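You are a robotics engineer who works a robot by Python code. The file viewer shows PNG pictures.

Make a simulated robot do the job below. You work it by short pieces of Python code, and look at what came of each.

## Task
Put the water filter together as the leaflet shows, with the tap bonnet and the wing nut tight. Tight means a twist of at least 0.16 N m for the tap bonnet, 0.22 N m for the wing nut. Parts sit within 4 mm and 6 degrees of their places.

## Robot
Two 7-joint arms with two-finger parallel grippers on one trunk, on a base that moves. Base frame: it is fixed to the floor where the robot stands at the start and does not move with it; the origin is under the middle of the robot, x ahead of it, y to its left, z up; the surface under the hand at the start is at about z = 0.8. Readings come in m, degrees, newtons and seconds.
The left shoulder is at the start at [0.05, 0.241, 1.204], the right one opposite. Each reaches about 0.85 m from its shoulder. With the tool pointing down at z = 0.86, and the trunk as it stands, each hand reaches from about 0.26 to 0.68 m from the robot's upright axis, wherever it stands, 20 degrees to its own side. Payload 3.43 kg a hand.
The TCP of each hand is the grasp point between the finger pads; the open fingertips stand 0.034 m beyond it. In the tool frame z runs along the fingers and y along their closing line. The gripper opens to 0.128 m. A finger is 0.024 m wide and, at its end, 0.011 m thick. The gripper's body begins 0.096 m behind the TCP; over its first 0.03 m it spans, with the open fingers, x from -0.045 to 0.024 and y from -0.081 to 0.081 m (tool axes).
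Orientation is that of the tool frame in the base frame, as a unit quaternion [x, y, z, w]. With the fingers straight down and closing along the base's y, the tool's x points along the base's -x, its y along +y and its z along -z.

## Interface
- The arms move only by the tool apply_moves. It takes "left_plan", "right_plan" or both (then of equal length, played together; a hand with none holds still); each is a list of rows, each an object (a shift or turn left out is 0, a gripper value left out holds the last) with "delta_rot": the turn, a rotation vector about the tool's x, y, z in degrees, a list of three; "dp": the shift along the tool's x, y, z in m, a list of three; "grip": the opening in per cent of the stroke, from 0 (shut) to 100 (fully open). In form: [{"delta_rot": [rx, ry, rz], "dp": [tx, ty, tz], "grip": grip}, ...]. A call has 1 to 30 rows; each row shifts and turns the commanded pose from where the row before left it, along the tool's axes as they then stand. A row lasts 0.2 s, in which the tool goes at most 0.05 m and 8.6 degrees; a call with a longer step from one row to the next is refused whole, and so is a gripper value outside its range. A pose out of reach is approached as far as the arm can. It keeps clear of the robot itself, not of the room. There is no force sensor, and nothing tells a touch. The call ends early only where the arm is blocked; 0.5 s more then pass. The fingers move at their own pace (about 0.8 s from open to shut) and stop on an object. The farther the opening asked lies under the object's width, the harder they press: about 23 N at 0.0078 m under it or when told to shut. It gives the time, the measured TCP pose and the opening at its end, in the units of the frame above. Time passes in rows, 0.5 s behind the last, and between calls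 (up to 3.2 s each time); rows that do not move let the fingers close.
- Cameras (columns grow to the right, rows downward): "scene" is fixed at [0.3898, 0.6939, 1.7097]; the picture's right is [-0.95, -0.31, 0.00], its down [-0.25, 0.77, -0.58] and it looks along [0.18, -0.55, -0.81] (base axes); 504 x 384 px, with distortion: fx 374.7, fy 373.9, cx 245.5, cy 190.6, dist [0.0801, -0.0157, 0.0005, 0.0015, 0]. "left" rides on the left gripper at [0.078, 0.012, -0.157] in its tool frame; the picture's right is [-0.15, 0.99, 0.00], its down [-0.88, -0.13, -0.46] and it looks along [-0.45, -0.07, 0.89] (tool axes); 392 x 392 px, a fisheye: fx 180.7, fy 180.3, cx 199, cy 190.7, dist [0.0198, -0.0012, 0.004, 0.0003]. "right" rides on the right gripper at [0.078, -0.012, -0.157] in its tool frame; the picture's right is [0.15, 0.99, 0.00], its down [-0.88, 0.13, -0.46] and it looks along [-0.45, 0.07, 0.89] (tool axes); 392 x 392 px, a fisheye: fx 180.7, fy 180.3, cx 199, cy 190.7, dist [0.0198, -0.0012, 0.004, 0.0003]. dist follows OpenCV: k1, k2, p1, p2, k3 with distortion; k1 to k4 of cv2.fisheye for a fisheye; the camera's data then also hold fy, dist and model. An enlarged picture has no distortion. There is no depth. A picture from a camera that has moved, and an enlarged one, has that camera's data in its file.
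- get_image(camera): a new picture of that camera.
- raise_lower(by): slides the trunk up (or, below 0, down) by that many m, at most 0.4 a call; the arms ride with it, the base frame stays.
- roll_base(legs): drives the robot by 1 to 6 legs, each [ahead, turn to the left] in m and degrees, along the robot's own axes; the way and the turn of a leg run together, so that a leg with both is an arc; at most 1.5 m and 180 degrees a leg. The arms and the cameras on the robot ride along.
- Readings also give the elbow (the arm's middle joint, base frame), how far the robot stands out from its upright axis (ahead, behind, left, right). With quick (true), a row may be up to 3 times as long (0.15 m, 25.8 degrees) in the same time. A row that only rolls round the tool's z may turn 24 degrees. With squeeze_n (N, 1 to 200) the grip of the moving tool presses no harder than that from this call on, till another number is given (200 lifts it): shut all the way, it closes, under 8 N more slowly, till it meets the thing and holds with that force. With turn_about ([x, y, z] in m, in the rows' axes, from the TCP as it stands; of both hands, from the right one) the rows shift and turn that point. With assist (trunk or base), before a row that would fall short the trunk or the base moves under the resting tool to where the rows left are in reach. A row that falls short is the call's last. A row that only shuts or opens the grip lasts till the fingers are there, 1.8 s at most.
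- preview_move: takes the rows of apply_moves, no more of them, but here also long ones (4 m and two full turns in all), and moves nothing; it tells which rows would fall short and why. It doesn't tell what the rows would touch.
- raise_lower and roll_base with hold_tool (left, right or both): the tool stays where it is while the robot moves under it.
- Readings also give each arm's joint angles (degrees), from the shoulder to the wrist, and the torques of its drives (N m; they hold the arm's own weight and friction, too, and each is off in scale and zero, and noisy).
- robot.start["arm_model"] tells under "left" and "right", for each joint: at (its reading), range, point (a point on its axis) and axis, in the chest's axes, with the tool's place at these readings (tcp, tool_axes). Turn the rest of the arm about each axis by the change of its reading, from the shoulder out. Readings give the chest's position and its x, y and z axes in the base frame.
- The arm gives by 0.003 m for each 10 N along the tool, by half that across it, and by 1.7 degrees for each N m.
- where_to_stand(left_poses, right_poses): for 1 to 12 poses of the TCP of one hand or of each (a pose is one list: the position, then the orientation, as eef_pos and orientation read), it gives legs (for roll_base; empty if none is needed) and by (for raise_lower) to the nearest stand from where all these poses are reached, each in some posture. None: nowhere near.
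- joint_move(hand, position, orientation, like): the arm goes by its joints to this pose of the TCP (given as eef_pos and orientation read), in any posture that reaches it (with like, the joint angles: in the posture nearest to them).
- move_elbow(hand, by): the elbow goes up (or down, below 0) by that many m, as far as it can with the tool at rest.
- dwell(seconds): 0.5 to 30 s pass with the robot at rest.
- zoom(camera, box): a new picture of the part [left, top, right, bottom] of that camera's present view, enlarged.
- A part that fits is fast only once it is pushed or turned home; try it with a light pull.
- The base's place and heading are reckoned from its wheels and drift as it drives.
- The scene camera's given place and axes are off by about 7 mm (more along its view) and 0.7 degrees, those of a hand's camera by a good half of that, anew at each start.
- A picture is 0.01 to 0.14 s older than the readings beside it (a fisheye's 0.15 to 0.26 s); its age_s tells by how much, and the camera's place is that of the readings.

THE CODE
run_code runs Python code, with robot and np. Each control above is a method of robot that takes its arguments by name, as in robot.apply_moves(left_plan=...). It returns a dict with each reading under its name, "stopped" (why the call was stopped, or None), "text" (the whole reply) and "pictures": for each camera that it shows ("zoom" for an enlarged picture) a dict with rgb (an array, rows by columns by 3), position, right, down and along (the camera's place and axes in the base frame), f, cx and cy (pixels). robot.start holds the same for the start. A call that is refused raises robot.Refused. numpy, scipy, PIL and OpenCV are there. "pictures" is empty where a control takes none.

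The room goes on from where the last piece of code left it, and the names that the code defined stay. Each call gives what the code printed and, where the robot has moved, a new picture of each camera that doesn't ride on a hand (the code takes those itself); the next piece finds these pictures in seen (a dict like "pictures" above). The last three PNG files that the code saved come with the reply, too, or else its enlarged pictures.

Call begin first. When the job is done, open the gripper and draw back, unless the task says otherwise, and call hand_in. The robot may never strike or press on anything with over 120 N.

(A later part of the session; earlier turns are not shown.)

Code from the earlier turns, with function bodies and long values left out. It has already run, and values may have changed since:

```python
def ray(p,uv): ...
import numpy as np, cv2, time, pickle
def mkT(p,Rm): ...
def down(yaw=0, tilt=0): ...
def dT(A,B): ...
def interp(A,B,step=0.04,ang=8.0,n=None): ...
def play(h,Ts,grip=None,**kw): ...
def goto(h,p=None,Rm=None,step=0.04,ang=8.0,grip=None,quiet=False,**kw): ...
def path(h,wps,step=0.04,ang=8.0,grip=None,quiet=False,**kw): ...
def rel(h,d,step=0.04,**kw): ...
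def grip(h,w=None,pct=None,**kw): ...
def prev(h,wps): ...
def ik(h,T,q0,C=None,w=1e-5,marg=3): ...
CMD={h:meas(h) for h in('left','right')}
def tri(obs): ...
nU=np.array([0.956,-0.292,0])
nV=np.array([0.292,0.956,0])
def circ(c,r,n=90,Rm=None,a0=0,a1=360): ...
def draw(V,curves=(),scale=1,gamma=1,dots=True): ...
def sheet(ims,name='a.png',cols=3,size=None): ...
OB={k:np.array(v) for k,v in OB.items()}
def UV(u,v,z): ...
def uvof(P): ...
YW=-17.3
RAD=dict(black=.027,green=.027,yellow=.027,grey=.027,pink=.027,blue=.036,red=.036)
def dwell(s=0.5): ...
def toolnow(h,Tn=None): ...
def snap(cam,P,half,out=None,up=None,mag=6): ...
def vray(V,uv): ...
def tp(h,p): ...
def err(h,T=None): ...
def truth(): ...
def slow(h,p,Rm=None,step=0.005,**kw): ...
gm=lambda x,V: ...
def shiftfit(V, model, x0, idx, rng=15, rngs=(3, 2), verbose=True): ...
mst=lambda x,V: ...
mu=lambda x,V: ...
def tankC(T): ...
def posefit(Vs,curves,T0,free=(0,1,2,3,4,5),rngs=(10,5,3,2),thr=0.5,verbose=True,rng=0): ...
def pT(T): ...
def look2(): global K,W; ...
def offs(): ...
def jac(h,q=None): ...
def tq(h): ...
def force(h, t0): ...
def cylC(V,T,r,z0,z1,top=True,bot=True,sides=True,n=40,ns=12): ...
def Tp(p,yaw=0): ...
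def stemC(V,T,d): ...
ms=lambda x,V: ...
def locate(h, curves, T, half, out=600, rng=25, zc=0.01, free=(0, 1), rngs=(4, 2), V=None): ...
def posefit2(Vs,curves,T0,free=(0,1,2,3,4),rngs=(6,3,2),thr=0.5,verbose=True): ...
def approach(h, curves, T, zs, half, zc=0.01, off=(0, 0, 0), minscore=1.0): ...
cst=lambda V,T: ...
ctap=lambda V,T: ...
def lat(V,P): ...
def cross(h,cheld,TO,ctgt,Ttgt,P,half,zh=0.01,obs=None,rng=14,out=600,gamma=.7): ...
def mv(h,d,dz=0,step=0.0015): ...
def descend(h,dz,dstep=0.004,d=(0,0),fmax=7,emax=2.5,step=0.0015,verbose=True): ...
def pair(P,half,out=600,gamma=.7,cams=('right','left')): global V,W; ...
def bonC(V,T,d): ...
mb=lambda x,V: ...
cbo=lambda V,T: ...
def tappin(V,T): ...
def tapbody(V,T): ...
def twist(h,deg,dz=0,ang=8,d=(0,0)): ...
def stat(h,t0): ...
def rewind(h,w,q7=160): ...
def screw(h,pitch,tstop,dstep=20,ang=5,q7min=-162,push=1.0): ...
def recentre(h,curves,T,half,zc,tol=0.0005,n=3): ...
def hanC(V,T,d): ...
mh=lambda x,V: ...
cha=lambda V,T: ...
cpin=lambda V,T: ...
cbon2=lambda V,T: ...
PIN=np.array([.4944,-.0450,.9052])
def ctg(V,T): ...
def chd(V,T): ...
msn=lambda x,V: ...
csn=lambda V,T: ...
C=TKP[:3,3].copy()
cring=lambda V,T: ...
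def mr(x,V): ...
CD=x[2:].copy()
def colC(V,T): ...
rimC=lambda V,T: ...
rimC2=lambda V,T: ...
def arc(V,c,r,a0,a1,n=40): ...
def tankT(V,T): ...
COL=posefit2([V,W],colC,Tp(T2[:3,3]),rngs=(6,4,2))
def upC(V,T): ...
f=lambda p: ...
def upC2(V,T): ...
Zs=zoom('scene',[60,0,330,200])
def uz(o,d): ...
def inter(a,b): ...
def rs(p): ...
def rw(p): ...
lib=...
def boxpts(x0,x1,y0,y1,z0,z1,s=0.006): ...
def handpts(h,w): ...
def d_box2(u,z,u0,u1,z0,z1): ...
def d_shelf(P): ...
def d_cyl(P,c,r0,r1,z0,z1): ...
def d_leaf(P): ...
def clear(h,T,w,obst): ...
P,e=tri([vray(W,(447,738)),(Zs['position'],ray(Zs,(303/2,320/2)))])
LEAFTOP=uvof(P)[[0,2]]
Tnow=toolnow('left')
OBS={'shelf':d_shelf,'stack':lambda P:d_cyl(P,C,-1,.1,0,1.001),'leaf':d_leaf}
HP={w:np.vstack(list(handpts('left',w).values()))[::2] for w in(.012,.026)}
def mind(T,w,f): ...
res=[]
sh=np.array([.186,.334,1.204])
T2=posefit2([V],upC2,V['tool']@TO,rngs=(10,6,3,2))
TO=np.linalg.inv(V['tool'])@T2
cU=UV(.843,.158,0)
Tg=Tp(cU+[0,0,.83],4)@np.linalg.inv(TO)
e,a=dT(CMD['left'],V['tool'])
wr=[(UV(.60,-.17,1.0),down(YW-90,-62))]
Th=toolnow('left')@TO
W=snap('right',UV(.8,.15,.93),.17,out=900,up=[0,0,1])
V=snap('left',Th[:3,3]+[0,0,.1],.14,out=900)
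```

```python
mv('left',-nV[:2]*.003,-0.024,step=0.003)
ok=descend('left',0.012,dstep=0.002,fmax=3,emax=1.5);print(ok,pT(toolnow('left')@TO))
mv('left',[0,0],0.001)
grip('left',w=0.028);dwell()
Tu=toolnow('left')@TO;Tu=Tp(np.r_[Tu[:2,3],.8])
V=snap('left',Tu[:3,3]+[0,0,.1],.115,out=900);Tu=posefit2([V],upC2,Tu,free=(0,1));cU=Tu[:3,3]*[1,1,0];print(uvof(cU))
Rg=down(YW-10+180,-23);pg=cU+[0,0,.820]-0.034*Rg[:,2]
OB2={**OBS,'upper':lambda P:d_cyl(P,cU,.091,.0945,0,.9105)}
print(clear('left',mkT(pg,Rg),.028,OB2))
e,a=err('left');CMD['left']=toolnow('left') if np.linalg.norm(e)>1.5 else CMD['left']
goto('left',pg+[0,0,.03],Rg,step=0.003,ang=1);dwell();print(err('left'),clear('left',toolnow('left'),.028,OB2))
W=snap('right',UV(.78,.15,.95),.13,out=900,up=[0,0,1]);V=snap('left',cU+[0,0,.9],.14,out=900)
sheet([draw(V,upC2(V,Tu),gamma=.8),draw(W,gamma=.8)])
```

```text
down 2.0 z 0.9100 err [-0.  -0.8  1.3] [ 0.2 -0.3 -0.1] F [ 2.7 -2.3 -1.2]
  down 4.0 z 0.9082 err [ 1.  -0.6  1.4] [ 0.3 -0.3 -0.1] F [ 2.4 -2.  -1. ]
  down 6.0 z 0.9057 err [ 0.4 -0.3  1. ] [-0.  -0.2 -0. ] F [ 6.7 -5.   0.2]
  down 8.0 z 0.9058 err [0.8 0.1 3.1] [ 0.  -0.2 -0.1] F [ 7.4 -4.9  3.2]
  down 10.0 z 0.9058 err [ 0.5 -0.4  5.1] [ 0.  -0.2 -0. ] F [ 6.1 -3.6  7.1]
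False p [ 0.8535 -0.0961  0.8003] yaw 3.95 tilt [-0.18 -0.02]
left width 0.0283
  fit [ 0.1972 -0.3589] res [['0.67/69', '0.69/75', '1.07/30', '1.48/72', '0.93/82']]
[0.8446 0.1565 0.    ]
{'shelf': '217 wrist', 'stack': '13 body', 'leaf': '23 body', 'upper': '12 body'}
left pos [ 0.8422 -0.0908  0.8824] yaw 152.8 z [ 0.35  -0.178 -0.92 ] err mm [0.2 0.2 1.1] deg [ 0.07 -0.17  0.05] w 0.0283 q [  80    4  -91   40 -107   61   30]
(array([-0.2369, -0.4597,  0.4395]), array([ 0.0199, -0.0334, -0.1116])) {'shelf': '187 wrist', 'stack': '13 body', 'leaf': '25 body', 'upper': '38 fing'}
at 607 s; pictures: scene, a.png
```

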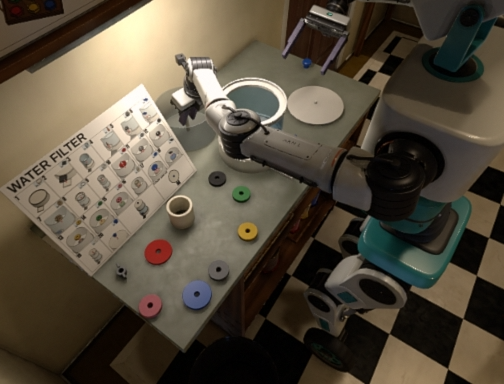

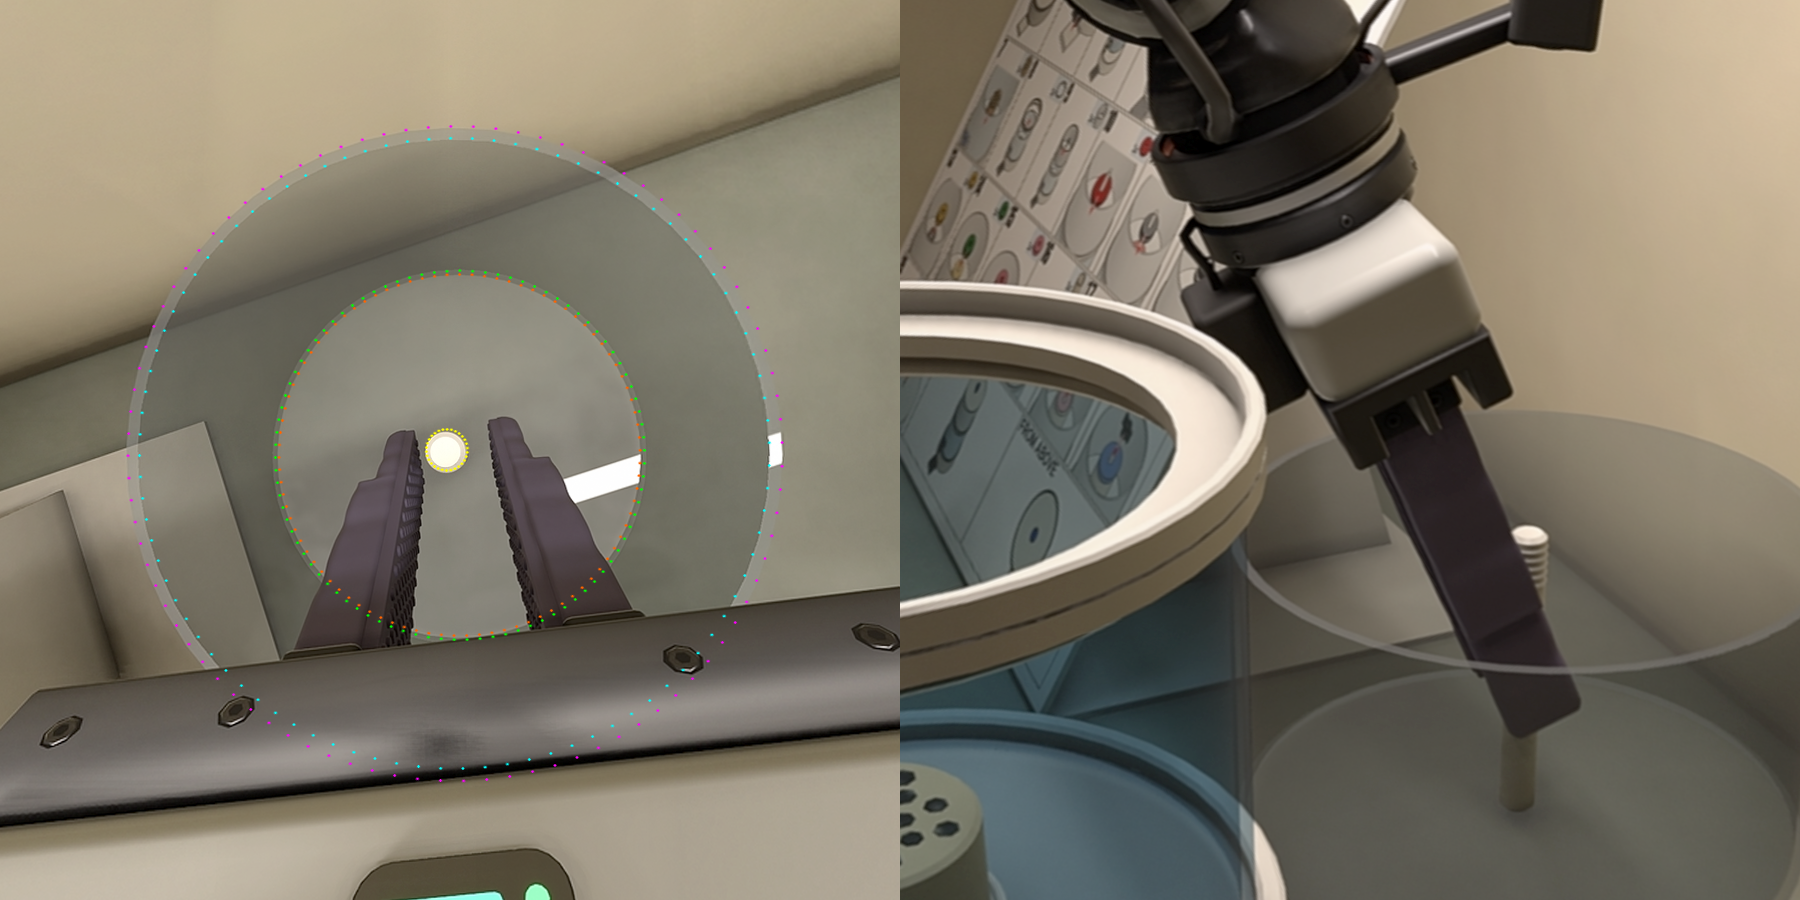

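```python
ad=Rg[:2,2]/np.linalg.norm(Rg[:2,2])
ok=descend('left',0.030,dstep=0.005,d=ad*.003,fmax=3,emax=1.5,step=0.0025);print(ok,clear('left',toolnow('left'),.028,OB2));assert ok
V=snap('left',cU+[0,0,.9],.12,out=600);T2=posefit2([V],upC2,Tu,free=(0,1));print('rod in tool',(np.linalg.inv(V['tool'])@np.r_[T2[:2,3],.825,1])[:3])
grip('left',w=0.018);grip('left',pct=0);dwell();t0=tq('left')
rel('left',[0,0,.025],step=0.003);dwell(1);print(force('left',t0))
V=snap('left',cU+[0,0,.92],.125,out=900);W=snap('right',UV(.80,.15,.93),.14,out=900,up=[0,0,1])
T2=posefit2([V],upC2,Tp(np.r_[T2[:2,3],.824]),rngs=(10,6,3,2));print(pT(T2));TO=np.linalg.inv(V['tool'])@T2
sheet([draw(X_,upC2(X_,T2),gamma=.8) for X_ in(V,W)])
```

```text
down 5.0 z 0.8759 err [-0.2  1.5 -0.4] [ 0.1 -0.1 -0. ] F [ 5.4 -4.8 -3.9]
  down 10.0 z 0.8705 err [-0.5  0.9 -0.8] [ 0.  -0.1 -0.1] F [ 5.3 -4.8 -3.6]
  down 15.0 z 0.8664 err [-0.5  0.1  0.1] [ 0.1 -0.  -0.2] F [ 4.9 -4.  -3.1]
  down 20.0 z 0.8617 err [-0.1 -1.   0.4] [ 0.1 -0.1 -0.1] F [ 6.3 -5.4 -3.9]
  down 25.0 z 0.8562 err [ 0.1  0.1 -0.1] [ 0.1 -0.  -0.1] F [ 5.1 -4.1 -3.5]
  down 30.0 z 0.8522 err [-0.2 -0.   0.9] [-0.  -0.1 -0.2] F [ 5.6 -4.8 -4. ]
True {'shelf': '217 wrist', 'stack': '16 body', 'leaf': '23 body', 'upper': '12 body'}
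  fit [0.2538 0.2087] res [['0.51/70', '0.62/78', '1.27/30', '1.62/83', '0.72/78']]
rod in tool [-0.0009 -0.0004  0.0292]
left width 0.0181
left width 0.0114
left pos [ 0.8441 -0.0911  0.8757] yaw 152.6 z [ 0.346 -0.179 -0.921] err mm [-0.6  1.2 -0.6] deg [ 0.04  0.07 -0.09] w 0.0114 q [  79    3  -91   38 -106   60   29]
[-3.5326  1.6136 -2.6203]
  fit [-0.8847  0.4092 -0.123   0.0245 -0.1069] res [['0.28/69', '0.27/71', '0.32/30', '1.89/63', '0.59/88']]
p [ 0.8532 -0.0964  0.8239] yaw 0.00 tilt [-0.11 -0.02]
at 619 s; pictures: scene, a.png
```

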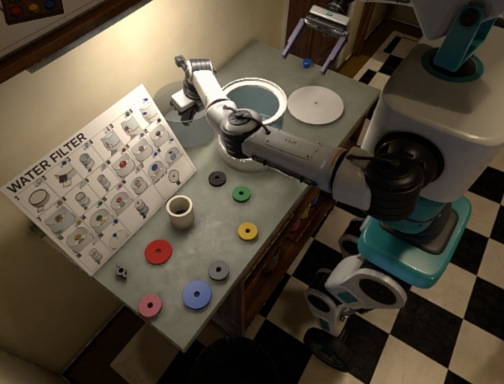

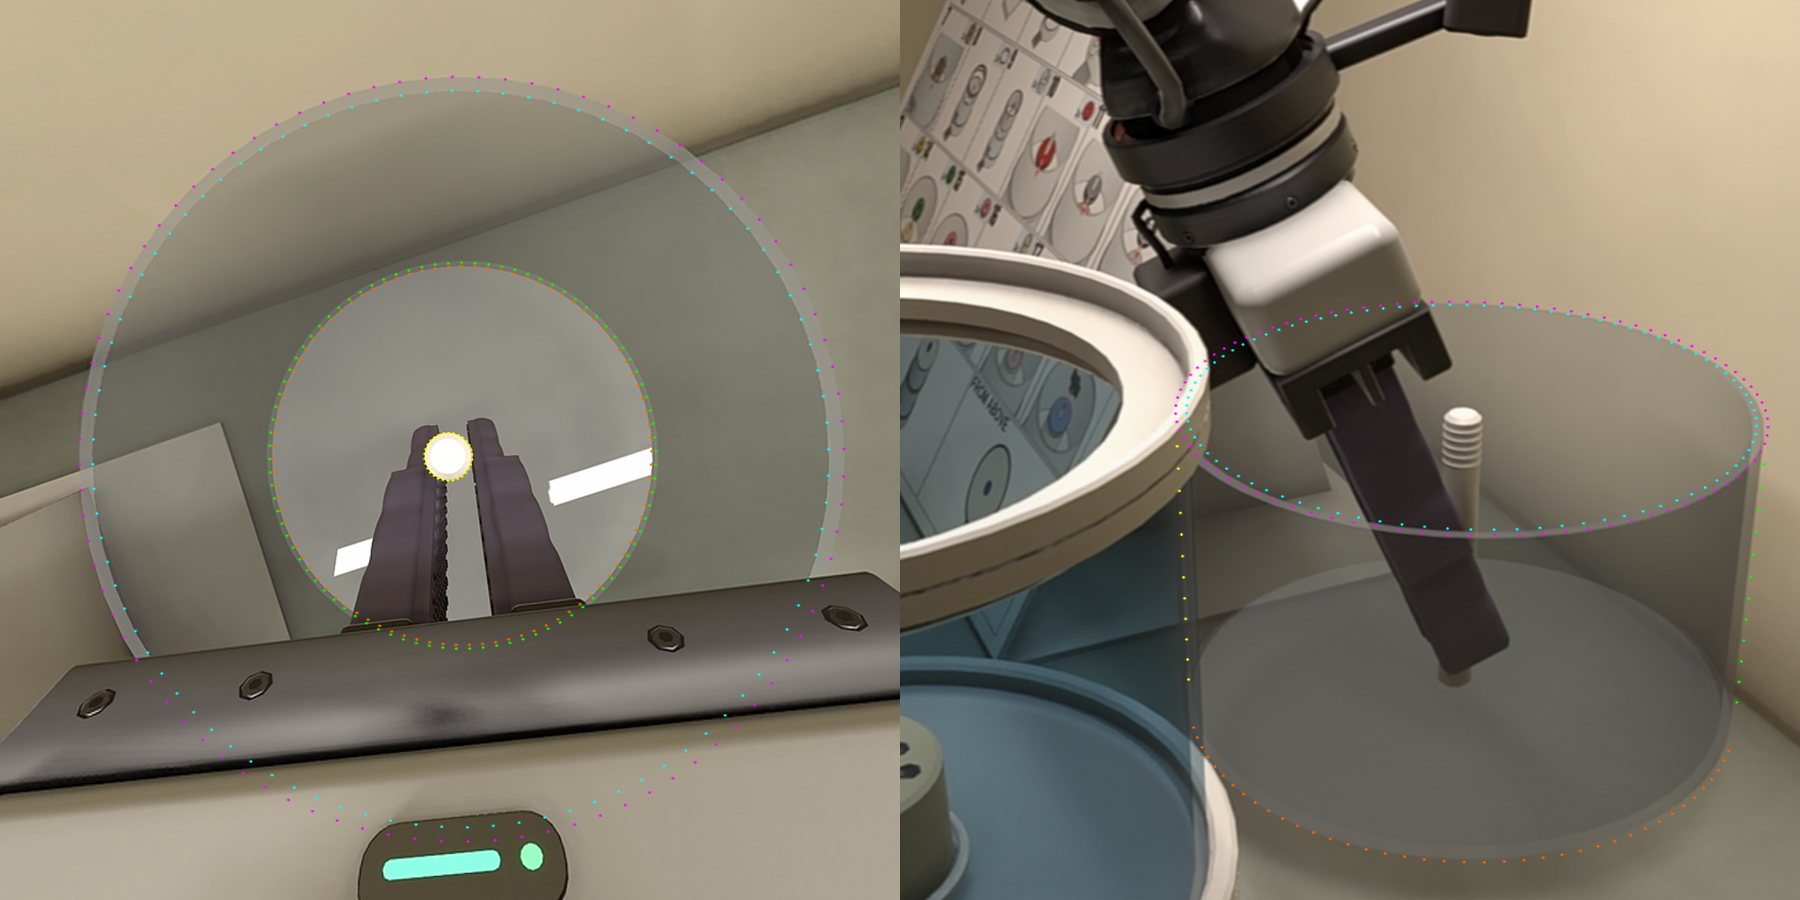

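```python
path('right',[(UV(.58,-.22,1.08),down(YW-90,-82))],step=0.02,ang=5)
def tankto(pos,step=0.006):
    Th=toolnow('left')@TO
    slow('left',CMD['left'][:3,3]+np.asarray(pos)-Th[:3,3],step=step,quiet=True);dwell()
    T=toolnow('left');Th=T@TO
    print(pT(Th),'gap %.1f'%((np.linalg.norm(Th[:2,3]-COL[:2,3])-.195)*1000),clear('left',T,.012,OBS),err('left')[0].round(1),tq('left')[:4])
dirc=(COL[:3,3]-cU)*[1,1,0];L=np.linalg.norm(dirc);dirc/=L
tankto(cU+[0,0,.91]);tankto(cU+dirc*(L-.210)+[0,0,.97]);tankto(cU+dirc*(L-.208)+[0,0,.995],0.003)
W=snap('right',UV(.76,.15,1.16),.2,out=1000,up=[0,0,1]);sheet([draw(W,gamma=.8)])
```

```text
right pos [ 0.4934 -0.3806  1.0776] yaw -107.9 z [ 0.304  0.942 -0.141] err mm [ 3.2 -0.9 -2.4] deg [-0.12  0.04 -0.57] w 0.1276 q [ 57  72 -62  75 -17  88 -96]
p [ 0.8525 -0.098   0.9099] yaw 0.07 tilt [-0.21  0.02] gap 29.2 {'shelf': '107 wrist', 'stack': '44 body', 'leaf': '36 body'} [-1.6 -0.2 -0.7] [20.83 -0.7   5.51  0.01]
p [ 0.8396 -0.0963  0.9713] yaw 0.12 tilt [-0.11 -0.04] gap 16.3 {'shelf': '45 wrist', 'stack': '82 fing', 'leaf': '73 body'} [-0.2 -0.2  0.6] [21.1  -0.48  6.1  -0.4 ]
p [ 0.835  -0.0958  0.9954] yaw 0.08 tilt [-0.02 -0.02] gap 11.6 {'shelf': '21 wrist', 'stack': '87 fing', 'leaf': '94 body'} [-1.6  0.2  1. ] [20.27 -0.17  6.13 -0.3 ]
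at 630 s; pictures: scene, a.png
```

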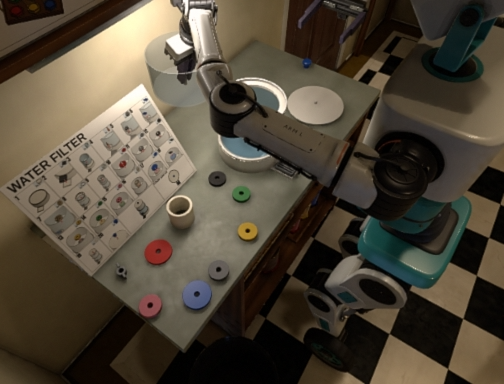

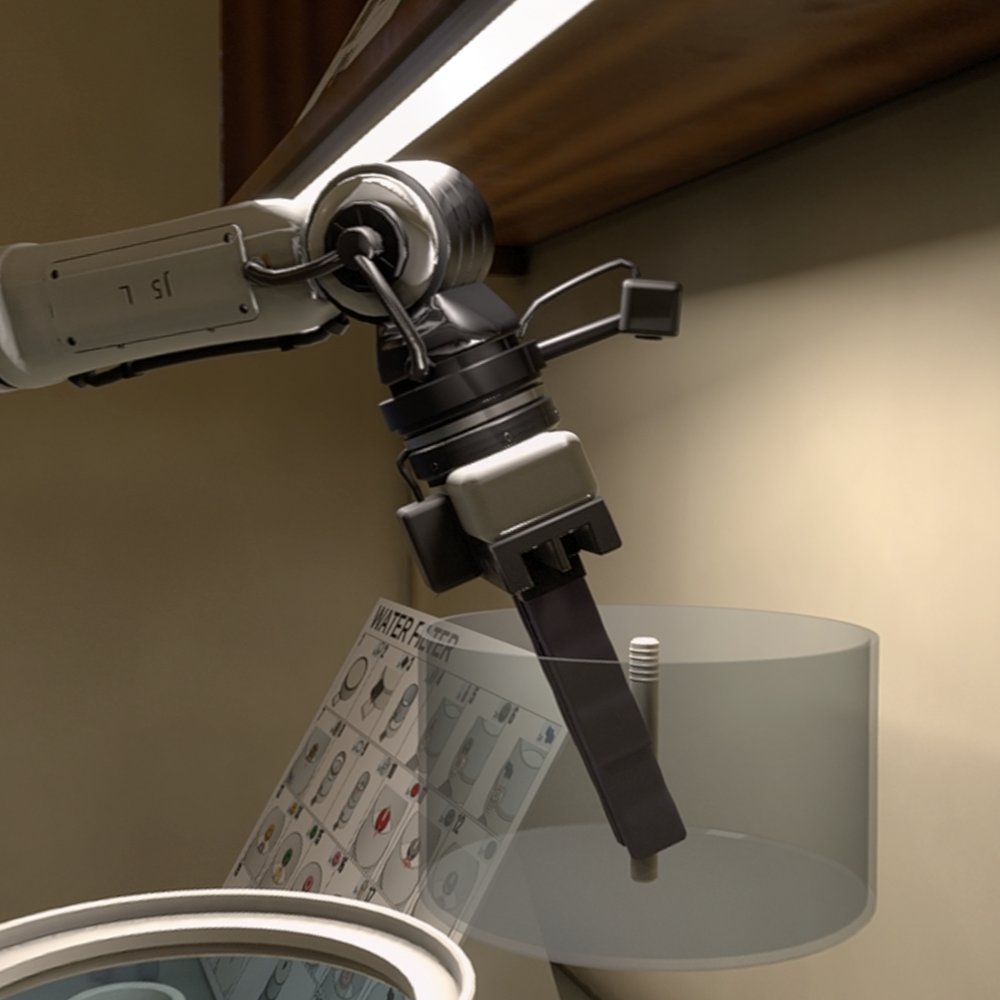

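```python
tankto(cU+dirc*(L-.207)+[0,0,1.008],0.002)
Th=toolnow('left')@TO;assert Th[2,3]>1.006
tankto(cU+dirc*(L-.17)+[0,0,1.010],0.004)
tankto(cU+dirc*(L-.12)+[0,0,1.016],0.005)
tankto(np.r_[COL[:2,3],1.016],0.008)
path('right',[(UV(.60,-.19,1.0),down(YW-90,-68))],step=0.02,ang=5)
tankto(np.r_[COL[:2,3],1.006],0.002)
V=snap('left',np.r_[COL[:2,3],1.0],.125,out=900);W=snap('right',np.r_[COL[:2,3],1.04],.13,out=900,up=[0,0,1])
Th=V['tool']@TO;print(pT(Th))
sheet([draw(X_,upC2(X_,Th)+colC(X_,COL),gamma=.8) for X_ in(V,W)])
```

```text
p [ 0.8363 -0.0962  1.0057] yaw 0.06 tilt [-0.11 -0.03] gap 13.0 {'shelf': '11 wrist', 'stack': '92 fing', 'leaf': '96 fing'} [-0.7  0.1 -1.3] [20.29  0.11  6.01 -0.24]
Traceback (most recent call last):
  File "code101", line 3, in <module>
    Th=toolnow('left')@TO;assert Th[2,3]>1.006
                                 ^^^^^^^^^^^^^
AssertionError
at 632 s; pictures: scene
```

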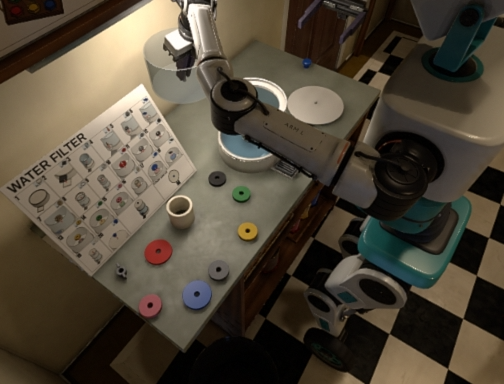

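```python
tankto(cU+dirc*(L-.203)+[0,0,1.009],0.002)
Th=toolnow('left')@TO;assert Th[2,3]>1.0065
tankto(cU+dirc*(L-.17)+[0,0,1.011],0.004)
tankto(cU+dirc*(L-.12)+[0,0,1.016],0.005)
tankto(np.r_[COL[:2,3],1.016],0.008)
path('right',[(UV(.60,-.19,1.0),down(YW-90,-68))],step=0.02,ang=5)
tankto(np.r_[COL[:2,3],1.006],0.002)
V=snap('left',np.r_[COL[:2,3],1.0],.125,out=900);W=snap('right',np.r_[COL[:2,3],1.04],.13,out=900,up=[0,0,1])
Th=V['tool']@TO;print(pT(Th))
sheet([draw(X_,upC2(X_,Th)+colC(X_,COL),gamma=.8) for X_ in(V,W)])
```

```text
p [ 0.8309 -0.0959  1.01  ] yaw 0.12 tilt [-0.17 -0.07] gap 7.5 {'shelf': '8 wrist', 'stack': '89 fing', 'leaf': '99 fing'} [-1.2  0.1 -0.3] [20.92 -0.27  6.2  -0.27]
p [ 0.7982 -0.0945  1.0112] yaw 0.16 tilt [-0.08  0.03] gap -25.2 {'shelf': '21 wrist', 'stack': '61 fing', 'leaf': '115 fing'} [-1.3  0.1 -0.1] [19.41 -0.23  7.15 -0.58]
p [ 0.749  -0.092   1.0154] yaw 0.16 tilt [-0.11 -0.04] gap -74.5 {'shelf': '44 cam', 'stack': '30 fing', 'leaf': '146 fing'} [-0.8  0.  -0.7] [18.18  0.07  7.82 -0.57]
p [ 0.6269 -0.0876  1.016 ] yaw 0.10 tilt [-0.08  0.09] gap -192.8 {'shelf': '105 cam', 'stack': '30 fing', 'leaf': '236 fing'} [-2.4 -1.3 -0.7] [15.14  0.69  7.99 -1.45]
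right pos [ 0.5217 -0.3568  0.9991] yaw -107.7 z [ 0.283  0.884 -0.371] err mm [ 3.6  0.  -0.9] deg [ 0.15 -0.18 -0.37] w 0.1276 q [ 58  66 -67  76 -31  79 -95]
p [ 0.6294 -0.0848  1.0064] yaw 0.04 tilt [-0.15 -0.  ] gap -193.4 {'shelf': '108 cam', 'stack': '21 fing', 'leaf': '230 fing'} [-2.4  0.3 -0.9] [15.52  0.68  8.09 -1.21]
p [ 0.6294 -0.0848  1.0064] yaw 0.04 tilt [-0.15 -0.  ]
at 646 s; pictures: scene, a.png
```

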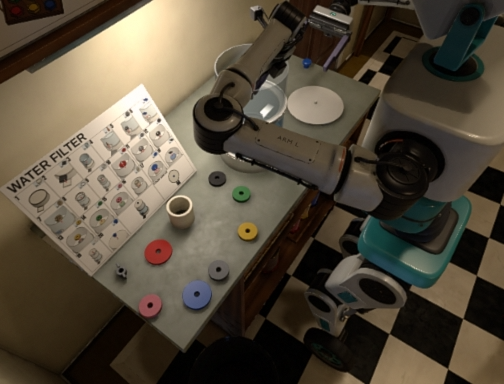

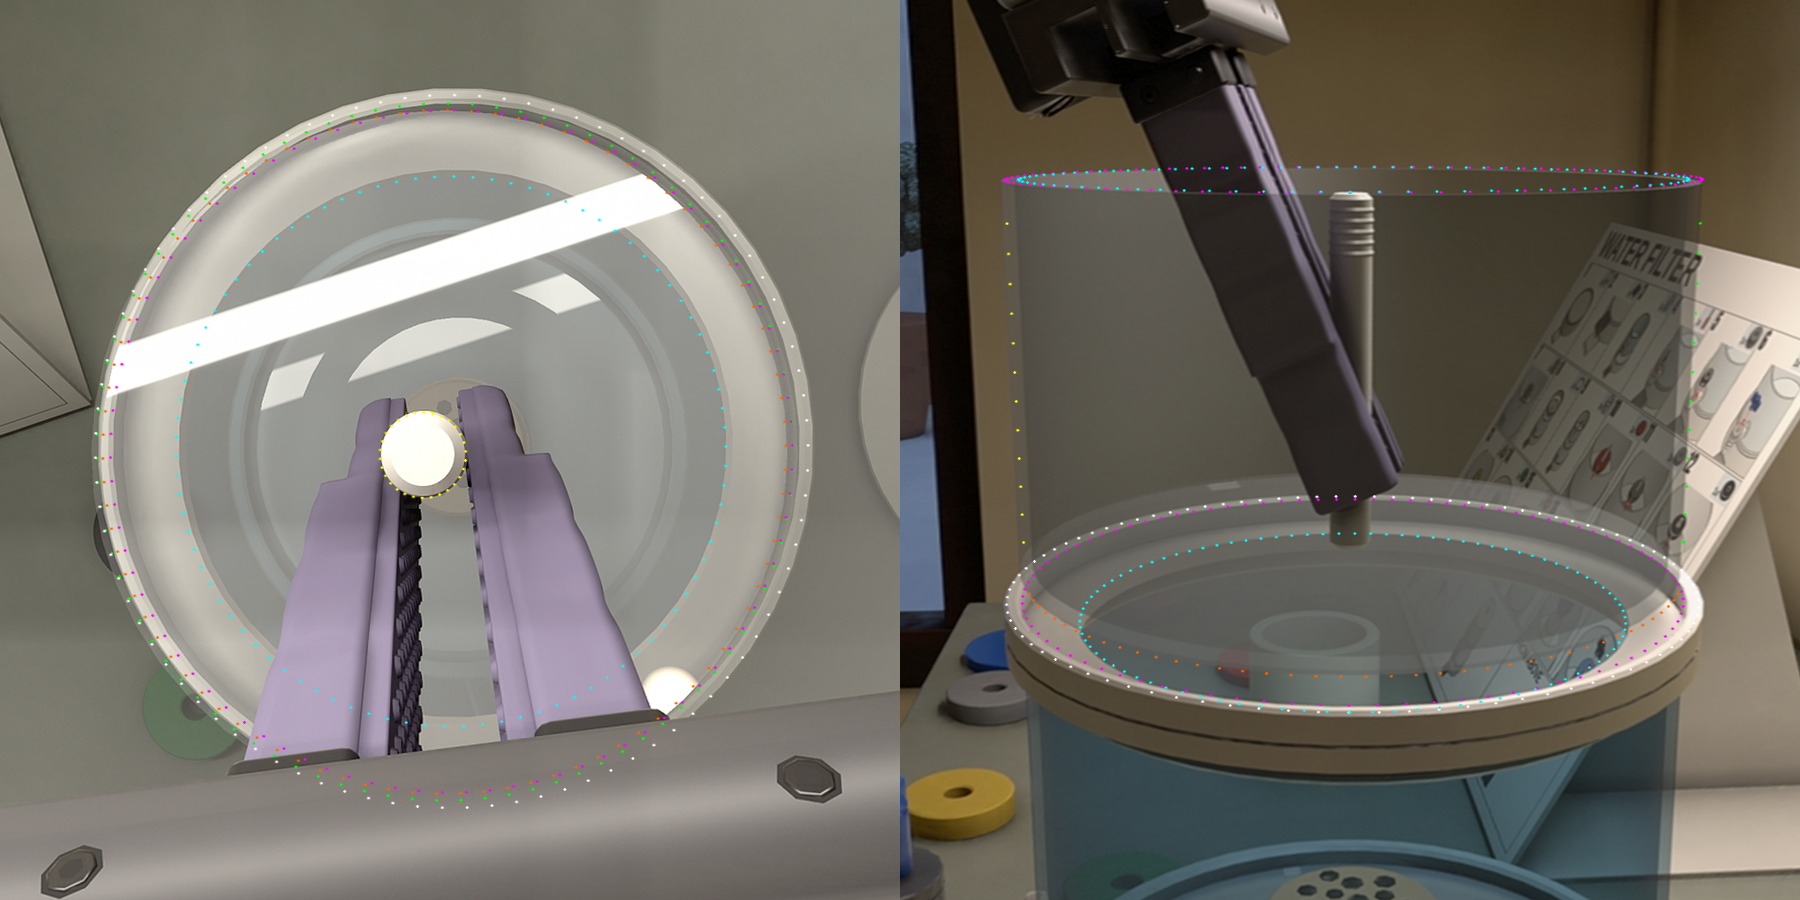

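```python
def colT(V,T):
    c=colC(V,T);return [c[0],c[2]] if V['cam']=='left' else [arc(V,T[:3,3]+[0,0,.0222],CD[0],-110,110,60)]
def upH(V,T):
    if V['cam']=='left': return [circ(T[:3,3]+T[:3,2]*.104,.0062,30)]
    return cylC(V,T,.0945,0.01,.11,top=False,bot=False)+cylC(V,T,.0061,.05,.085,top=False,bot=False)
def crossU():
    V=snap('left',np.r_[COL[:2,3],1.0],.115,out=900);W=snap('right',np.r_[COL[:2,3],1.04],.12,out=900,up=[0,0,1]);Th=V['tool']@TO
    t,_,s=locate(None,colT,COL,0,V=V,zc=.015,rng=12,rngs=(3,2));a,_,_=locate(None,upH,Th,0,V=V,zc=.1,rng=0,rngs=(3,2));d=t[:2,3]-Th[:2,3]
    t2,_,s=locate(None,colT,COL,0,V=W,zc=.02,rng=12,rngs=(3,2));a2,_,_=locate(None,upH,Th,0,V=W,zc=.06,rng=0,rngs=(6,3,2));n=lat(W,t2[:3,3])
    print('own',(d*1000).round(2),'rod slip',((a-Th)[:2,3]*1000).round(2),'along n: own %.2f side %.2f'%(d@n*1000,(t2-a2)[:2,3]@n*1000),'z %.4f'%Th[2,3])
    return d,[draw(V,colT(V,t)+upH(V,a)),draw(W,colT(W,t2)+upH(W,a2))]
for i in range(4):
    d,ims=crossU()
    if np.linalg.norm(d)<0.0005: break
    mv('left',d*0.85,-0.003 if i==0 else 0)
sheet(ims)
```

```text
own [ 0.21 -3.2 ] rod slip [ 0.11 -0.18] along n: own 1.38 side 1.41 z 1.0064
own [-0.34 -0.64] rod slip [ 0.12 -0.19] along n: own -0.08 side 0.20 z 1.0034
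own [ 0.08 -0.06] rod slip [ 0.1  -0.18] along n: own 0.10 side 0.80 z 1.0027
at 649 s; pictures: scene, a.png
```

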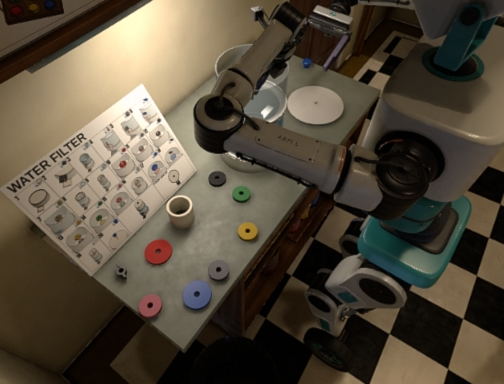

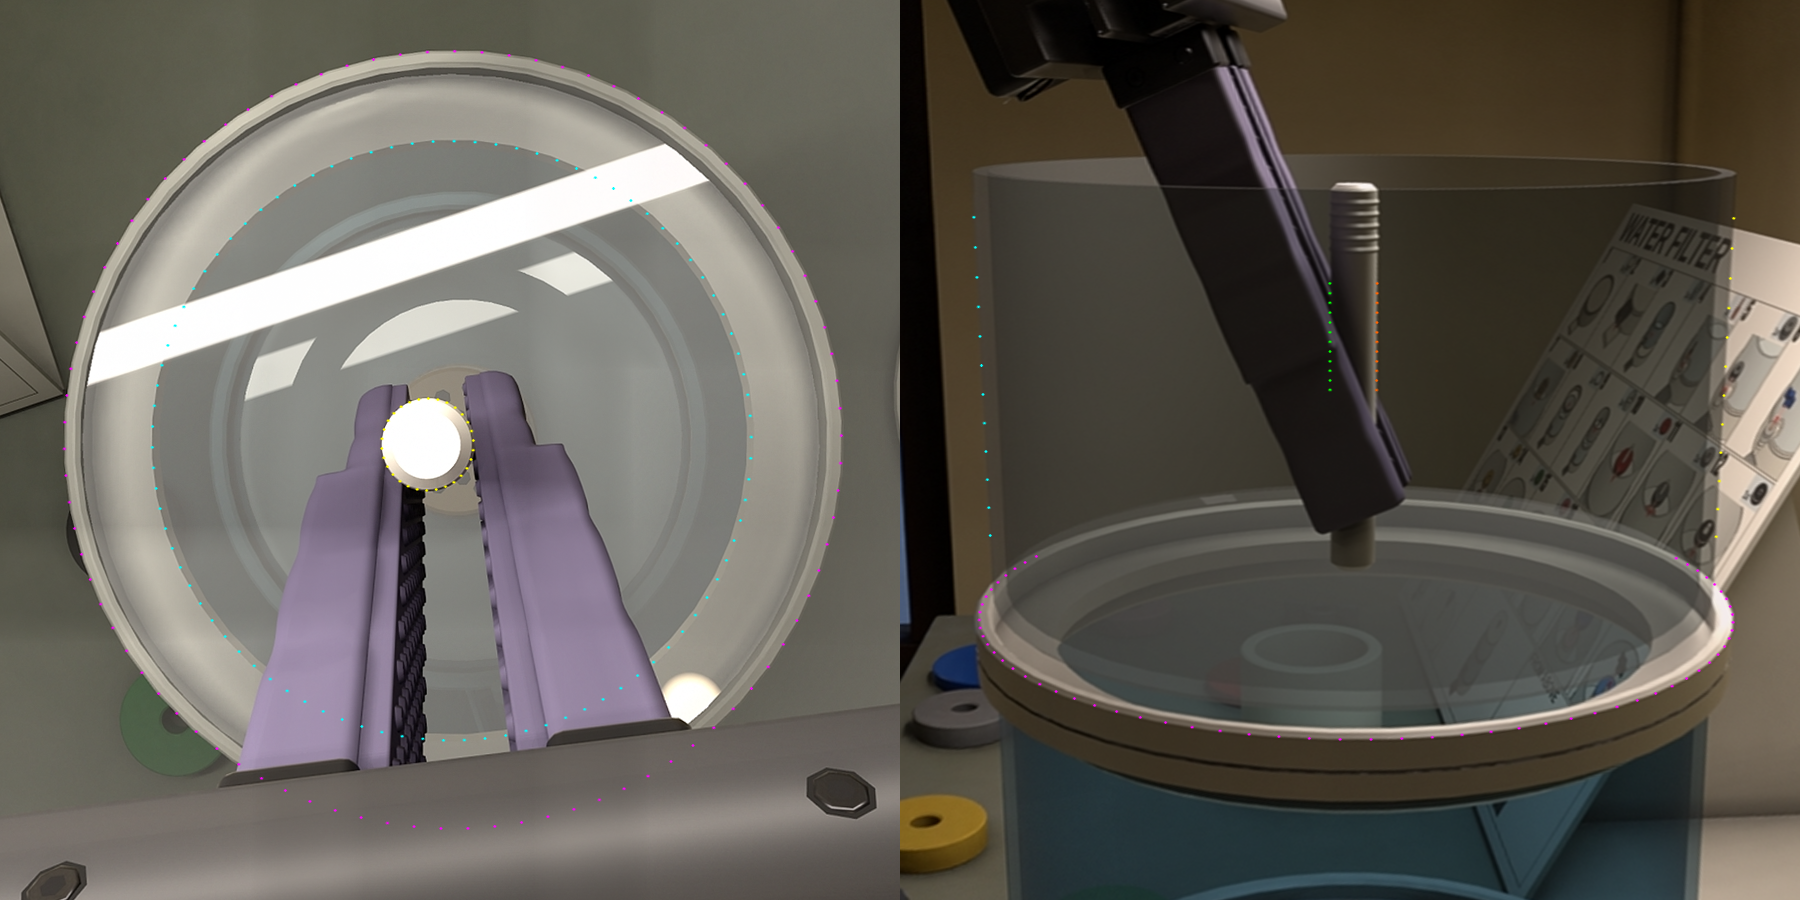

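```python
ok=descend('left',0.016,dstep=0.002,d=nU[:2]*.0003,fmax=5,emax=2);print(ok,pT(toolnow('left')@TO))
d,ims=crossU();sheet(ims)
```

```text
down 2.0 z 1.0527 err [-2.1  0.1 -1.4] [0.1 0.  0. ] F [ 0.4 -0.8 -0.6]
  down 4.0 z 1.0515 err [-2.   0.8 -0.6] [ 0.1  0.1 -0.2] F [ 0.1 -1.  -0.6]
  down 6.0 z 1.0486 err [-2.5 -0.1 -1.4] [ 0.2  0.  -0.1] F [ 0.5 -0.8 -0.9]
  down 8.0 z 1.0472 err [-2.9 -0.2 -0.8] [ 0.2  0.1 -0.1] F [ 0.2 -1.5 -0.8]
  down 10.0 z 1.0451 err [-3.3  0.2 -0.9] [ 0.1 -0.  -0.1] F [ 0.4 -0.4 -0.6]
  down 12.0 z 1.0438 err [-2.6  1.  -0.2] [ 0.  -0.  -0.1] F [ 1.3 -0.7  3.4]
  down 14.0 z 1.0439 err [-1.4  1.5  1.9] [ 0.  -0.  -0.1] F [ 0.8 -0.2  7.5]
False p [ 0.6305 -0.0869  0.9922] yaw 0.12 tilt [-0.16  0.08]
own [ 0.09 -0.19] rod slip [ 0.09 -0.18] along n: own 0.15 side -0.10 z 0.9922
at 657 s; pictures: scene, a.png
```

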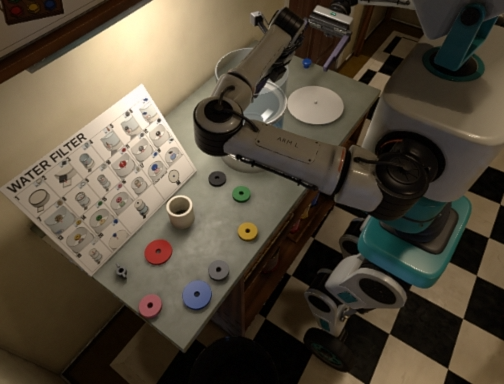

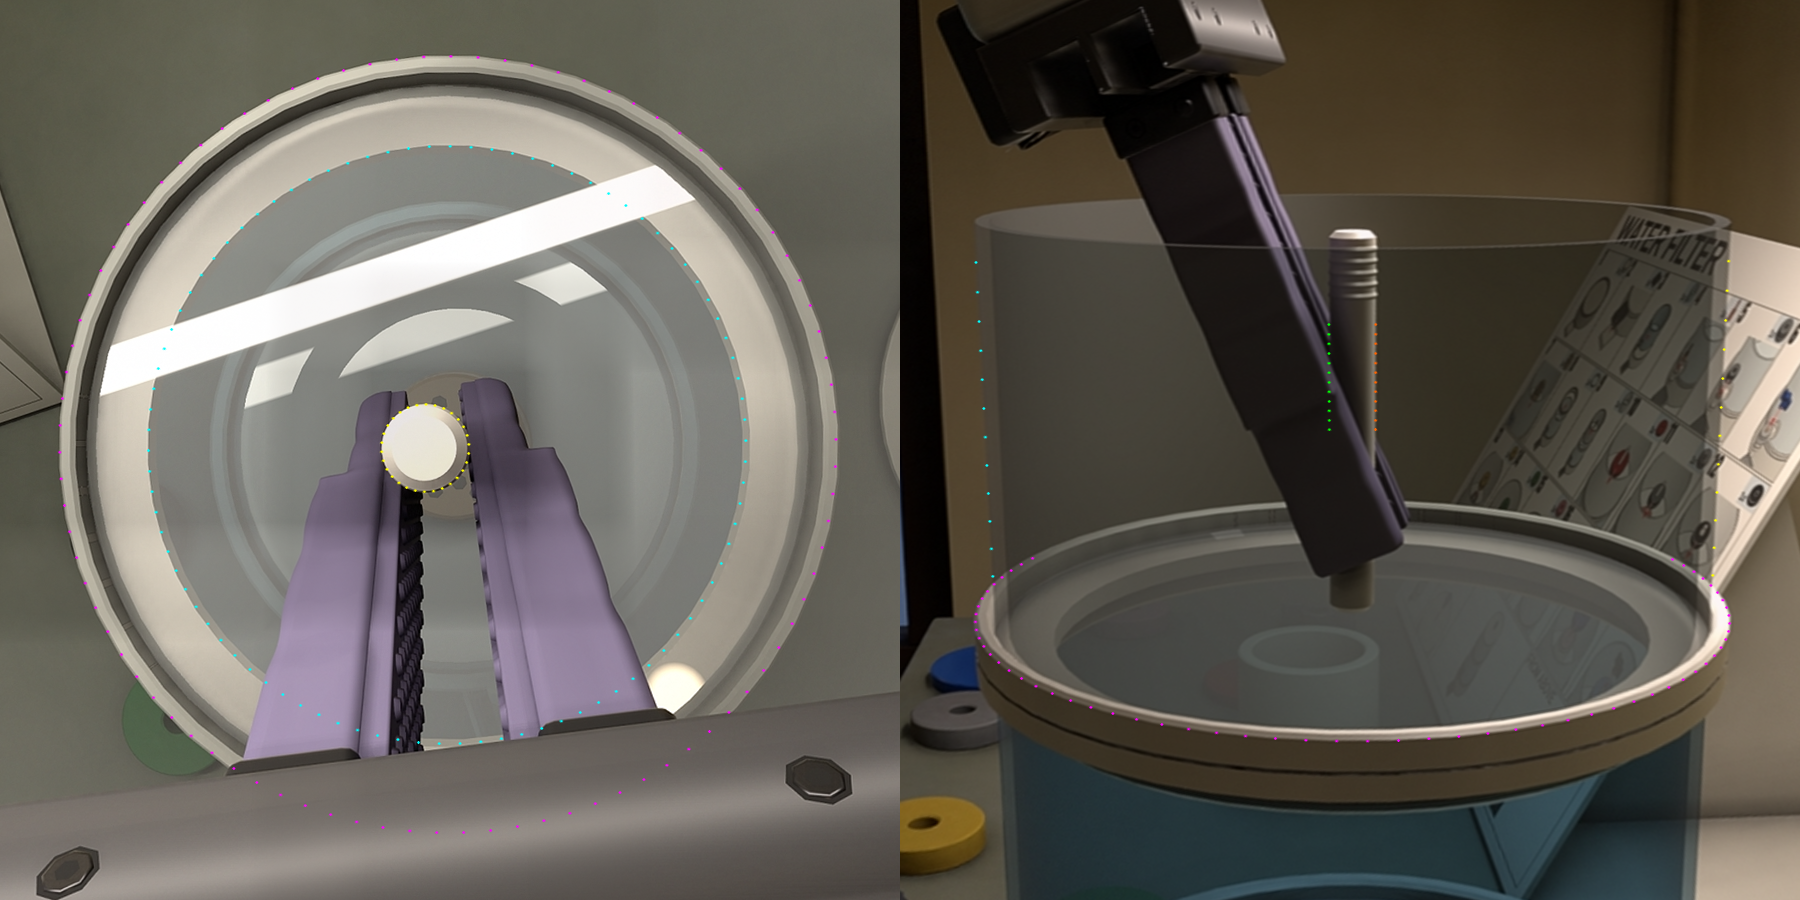

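```python
lib=r'''
_play0=play
GP={h:np.vstack(list(handpts(h,.128).values()))[::3] for h in('left','right')}
def play(h,Ts,grip=None,**kw):
    for T in Ts:
        Q=GP[h]@T[:3,:3].T+T[:3,3]
        if d_shelf(Q).min()<0.008: raise RuntimeError('guard: shelf at %s'%uvof(T[:3,3]))
        if (Q@nU).max()>0.94: raise RuntimeError('guard: wall')
    return _play0(h,Ts,grip,**kw)
def pathclear(h,wps,w,obst,extra=None):
    A=CMD[h];best={n:(9,None) for n in obst}
    P=np.vstack(list(handpts(h,w).values()))[::2]
    if extra is not None: P=np.vstack([P,extra])
    for p,Rm in wps:
        B=mkT(A[:3,3] if p is None else p,A[:3,:3] if Rm is None else Rm)
        for T in interp(A,B,0.015,6):
            Q=P@T[:3,:3].T+T[:3,3]
            for n,f in obst.items():
                d=f(Q).min()
                if d<best[n][0]: best[n]=(d,uvof(T[:3,3]).round(2))
        A=B
    return best
def spath(h,wps,w,obst,m=0.008,extra=None,**kw):
    b=pathclear(h,wps,w,obst,extra);n=min(b,key=lambda k:b[k][0])
    if b[n][0]<m: raise RuntimeError('guard: %s %s'%(n,b[n]))
    t=prev(h,wps)
    if 'every row' not in t: raise RuntimeError(t)
    return path(h,wps,**kw)
'''
open('lib6.py','w').write(lib);exec(lib)
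mv('left',[0,0],0.0025);grip('left',w=0.03);rel('left',[0,0,.115],step=0.008);dwell()
V=snap('left',np.r_[COL[:2,3],1.09],.125,out=900);W=snap('right',np.r_[COL[:2,3],1.04],.13,out=900,up=[0,0,1])
UP=posefit2([V,W],lambda V,T:upC(V,T)[:2]+upC(V,T)[-1:] if V['cam']=='left' else upC(V,T)[:1]+upH(V,T),Tp([.63,-.087,.992]),rngs=(8,5,3,2));print(pT(UP))
sheet([draw(X_,upC(X_,UP)) for X_ in(V,W)])
C=UP[:3,3].copy()
ONT={k:(OB[k][:2].copy(),RAD[k],.8125) for k in RAD};ONT['sleeve']=(np.array([.733,.225]),.037,.87);ONT['wing']=(np.array([.811,.425]),.028,.825)
def obst(skip=None):
    o={'shelf':d_shelf,'leaf':d_leaf,'stack':lambda P:np.minimum(d_cyl(P,C,-1,.096,0,1.104),np.minimum(d_cyl(P,C,-1,.101,.98,1.002),d_cyl(P,C,-1,.104,0,.865))),'tap':lambda P:d_cyl(P,PIN,-1,.028,0,.935)}
    for k,(c,r,z) in ONT.items():
        if k!=skip: o[k]=(lambda P,c=c,r=r,z=z:d_cyl(P,c,-1,r,0,z))
    return o
for k in('red','grey','black','yellow','green','pink'):
    P=np.vstack(list(handpts('left',2*RAD[k]+.014).values()))[::2];o=obst(k);row=[]
    for yw in range(-60,271,30):
        Q=P@down(YW+yw).T+np.r_[OB[k][:2],.8365];row.append('%d:%d'%(yw,1000*min(f(Q).min() for f in o.values())))
    q,e=ik('left',mkT(np.r_[OB[k][:2],.8365],down(YW)),[85,50,-100,100,-95,75,-120]);print(k,'q7 %.0f'%q[6],row)
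```

```text
left width 0.0302
left pos [ 0.6198 -0.083   1.1613] yaw 152.6 z [ 0.348 -0.18  -0.92 ] err mm [-3.4  0.5  1.8] deg [ 0.01 -0.04 -0.09] w 0.0302 q [107  17 -78  95 -94  97  69]
  fit [ 0.1871 -0.0873 -0.1049  0.109  -0.0223] res [['0.40/80', '0.33/74', '0.43/30'], ['0.42/88', '1.65/4', '1.34/12', '1.48/12', '2.03/10']]
p [ 0.6302 -0.0871  0.9919] yaw 0.00 tilt [-0.02 -0.11]
red q7 -165 ['-60:27', '-30:12', '0:14', '30:22', '60:45', '90:43', '120:27', '150:12', '180:14', '210:22', '240:45', '270:43']
grey q7 -145 ['-60:19', '-30:0', '0:0', '30:3', '60:24', '90:38', '120:19', '150:0', '180:0', '210:3', '240:24', '270:38']
black q7 -127 ['-60:12', '-30:-12', '0:-12', '30:-8', '60:-12', '90:-33', '120:-25', '150:-12', '180:-12', '210:-8', '240:14', '270:19']
yellow q7 -115 ['-60:82', '-30:62', '0:58', '30:50', '60:50', '90:63', '120:82', '150:62', '180:58', '210:50', '240:50', '270:63']
green q7 -111 ['-60:23', '-30:34', '0:5', '30:6', '60:9', '90:3', '120:-9', '150:-6', '180:5', '210:6', '240:9', '270:21']
pink q7 -169 ['-60:29', '-30:29', '0:37', '30:58', '60:43', '90:42', '120:29', '150:29', '180:37', '210:58', '240:43', '270:42']
at 663 s; pictures: scene, a.png
```

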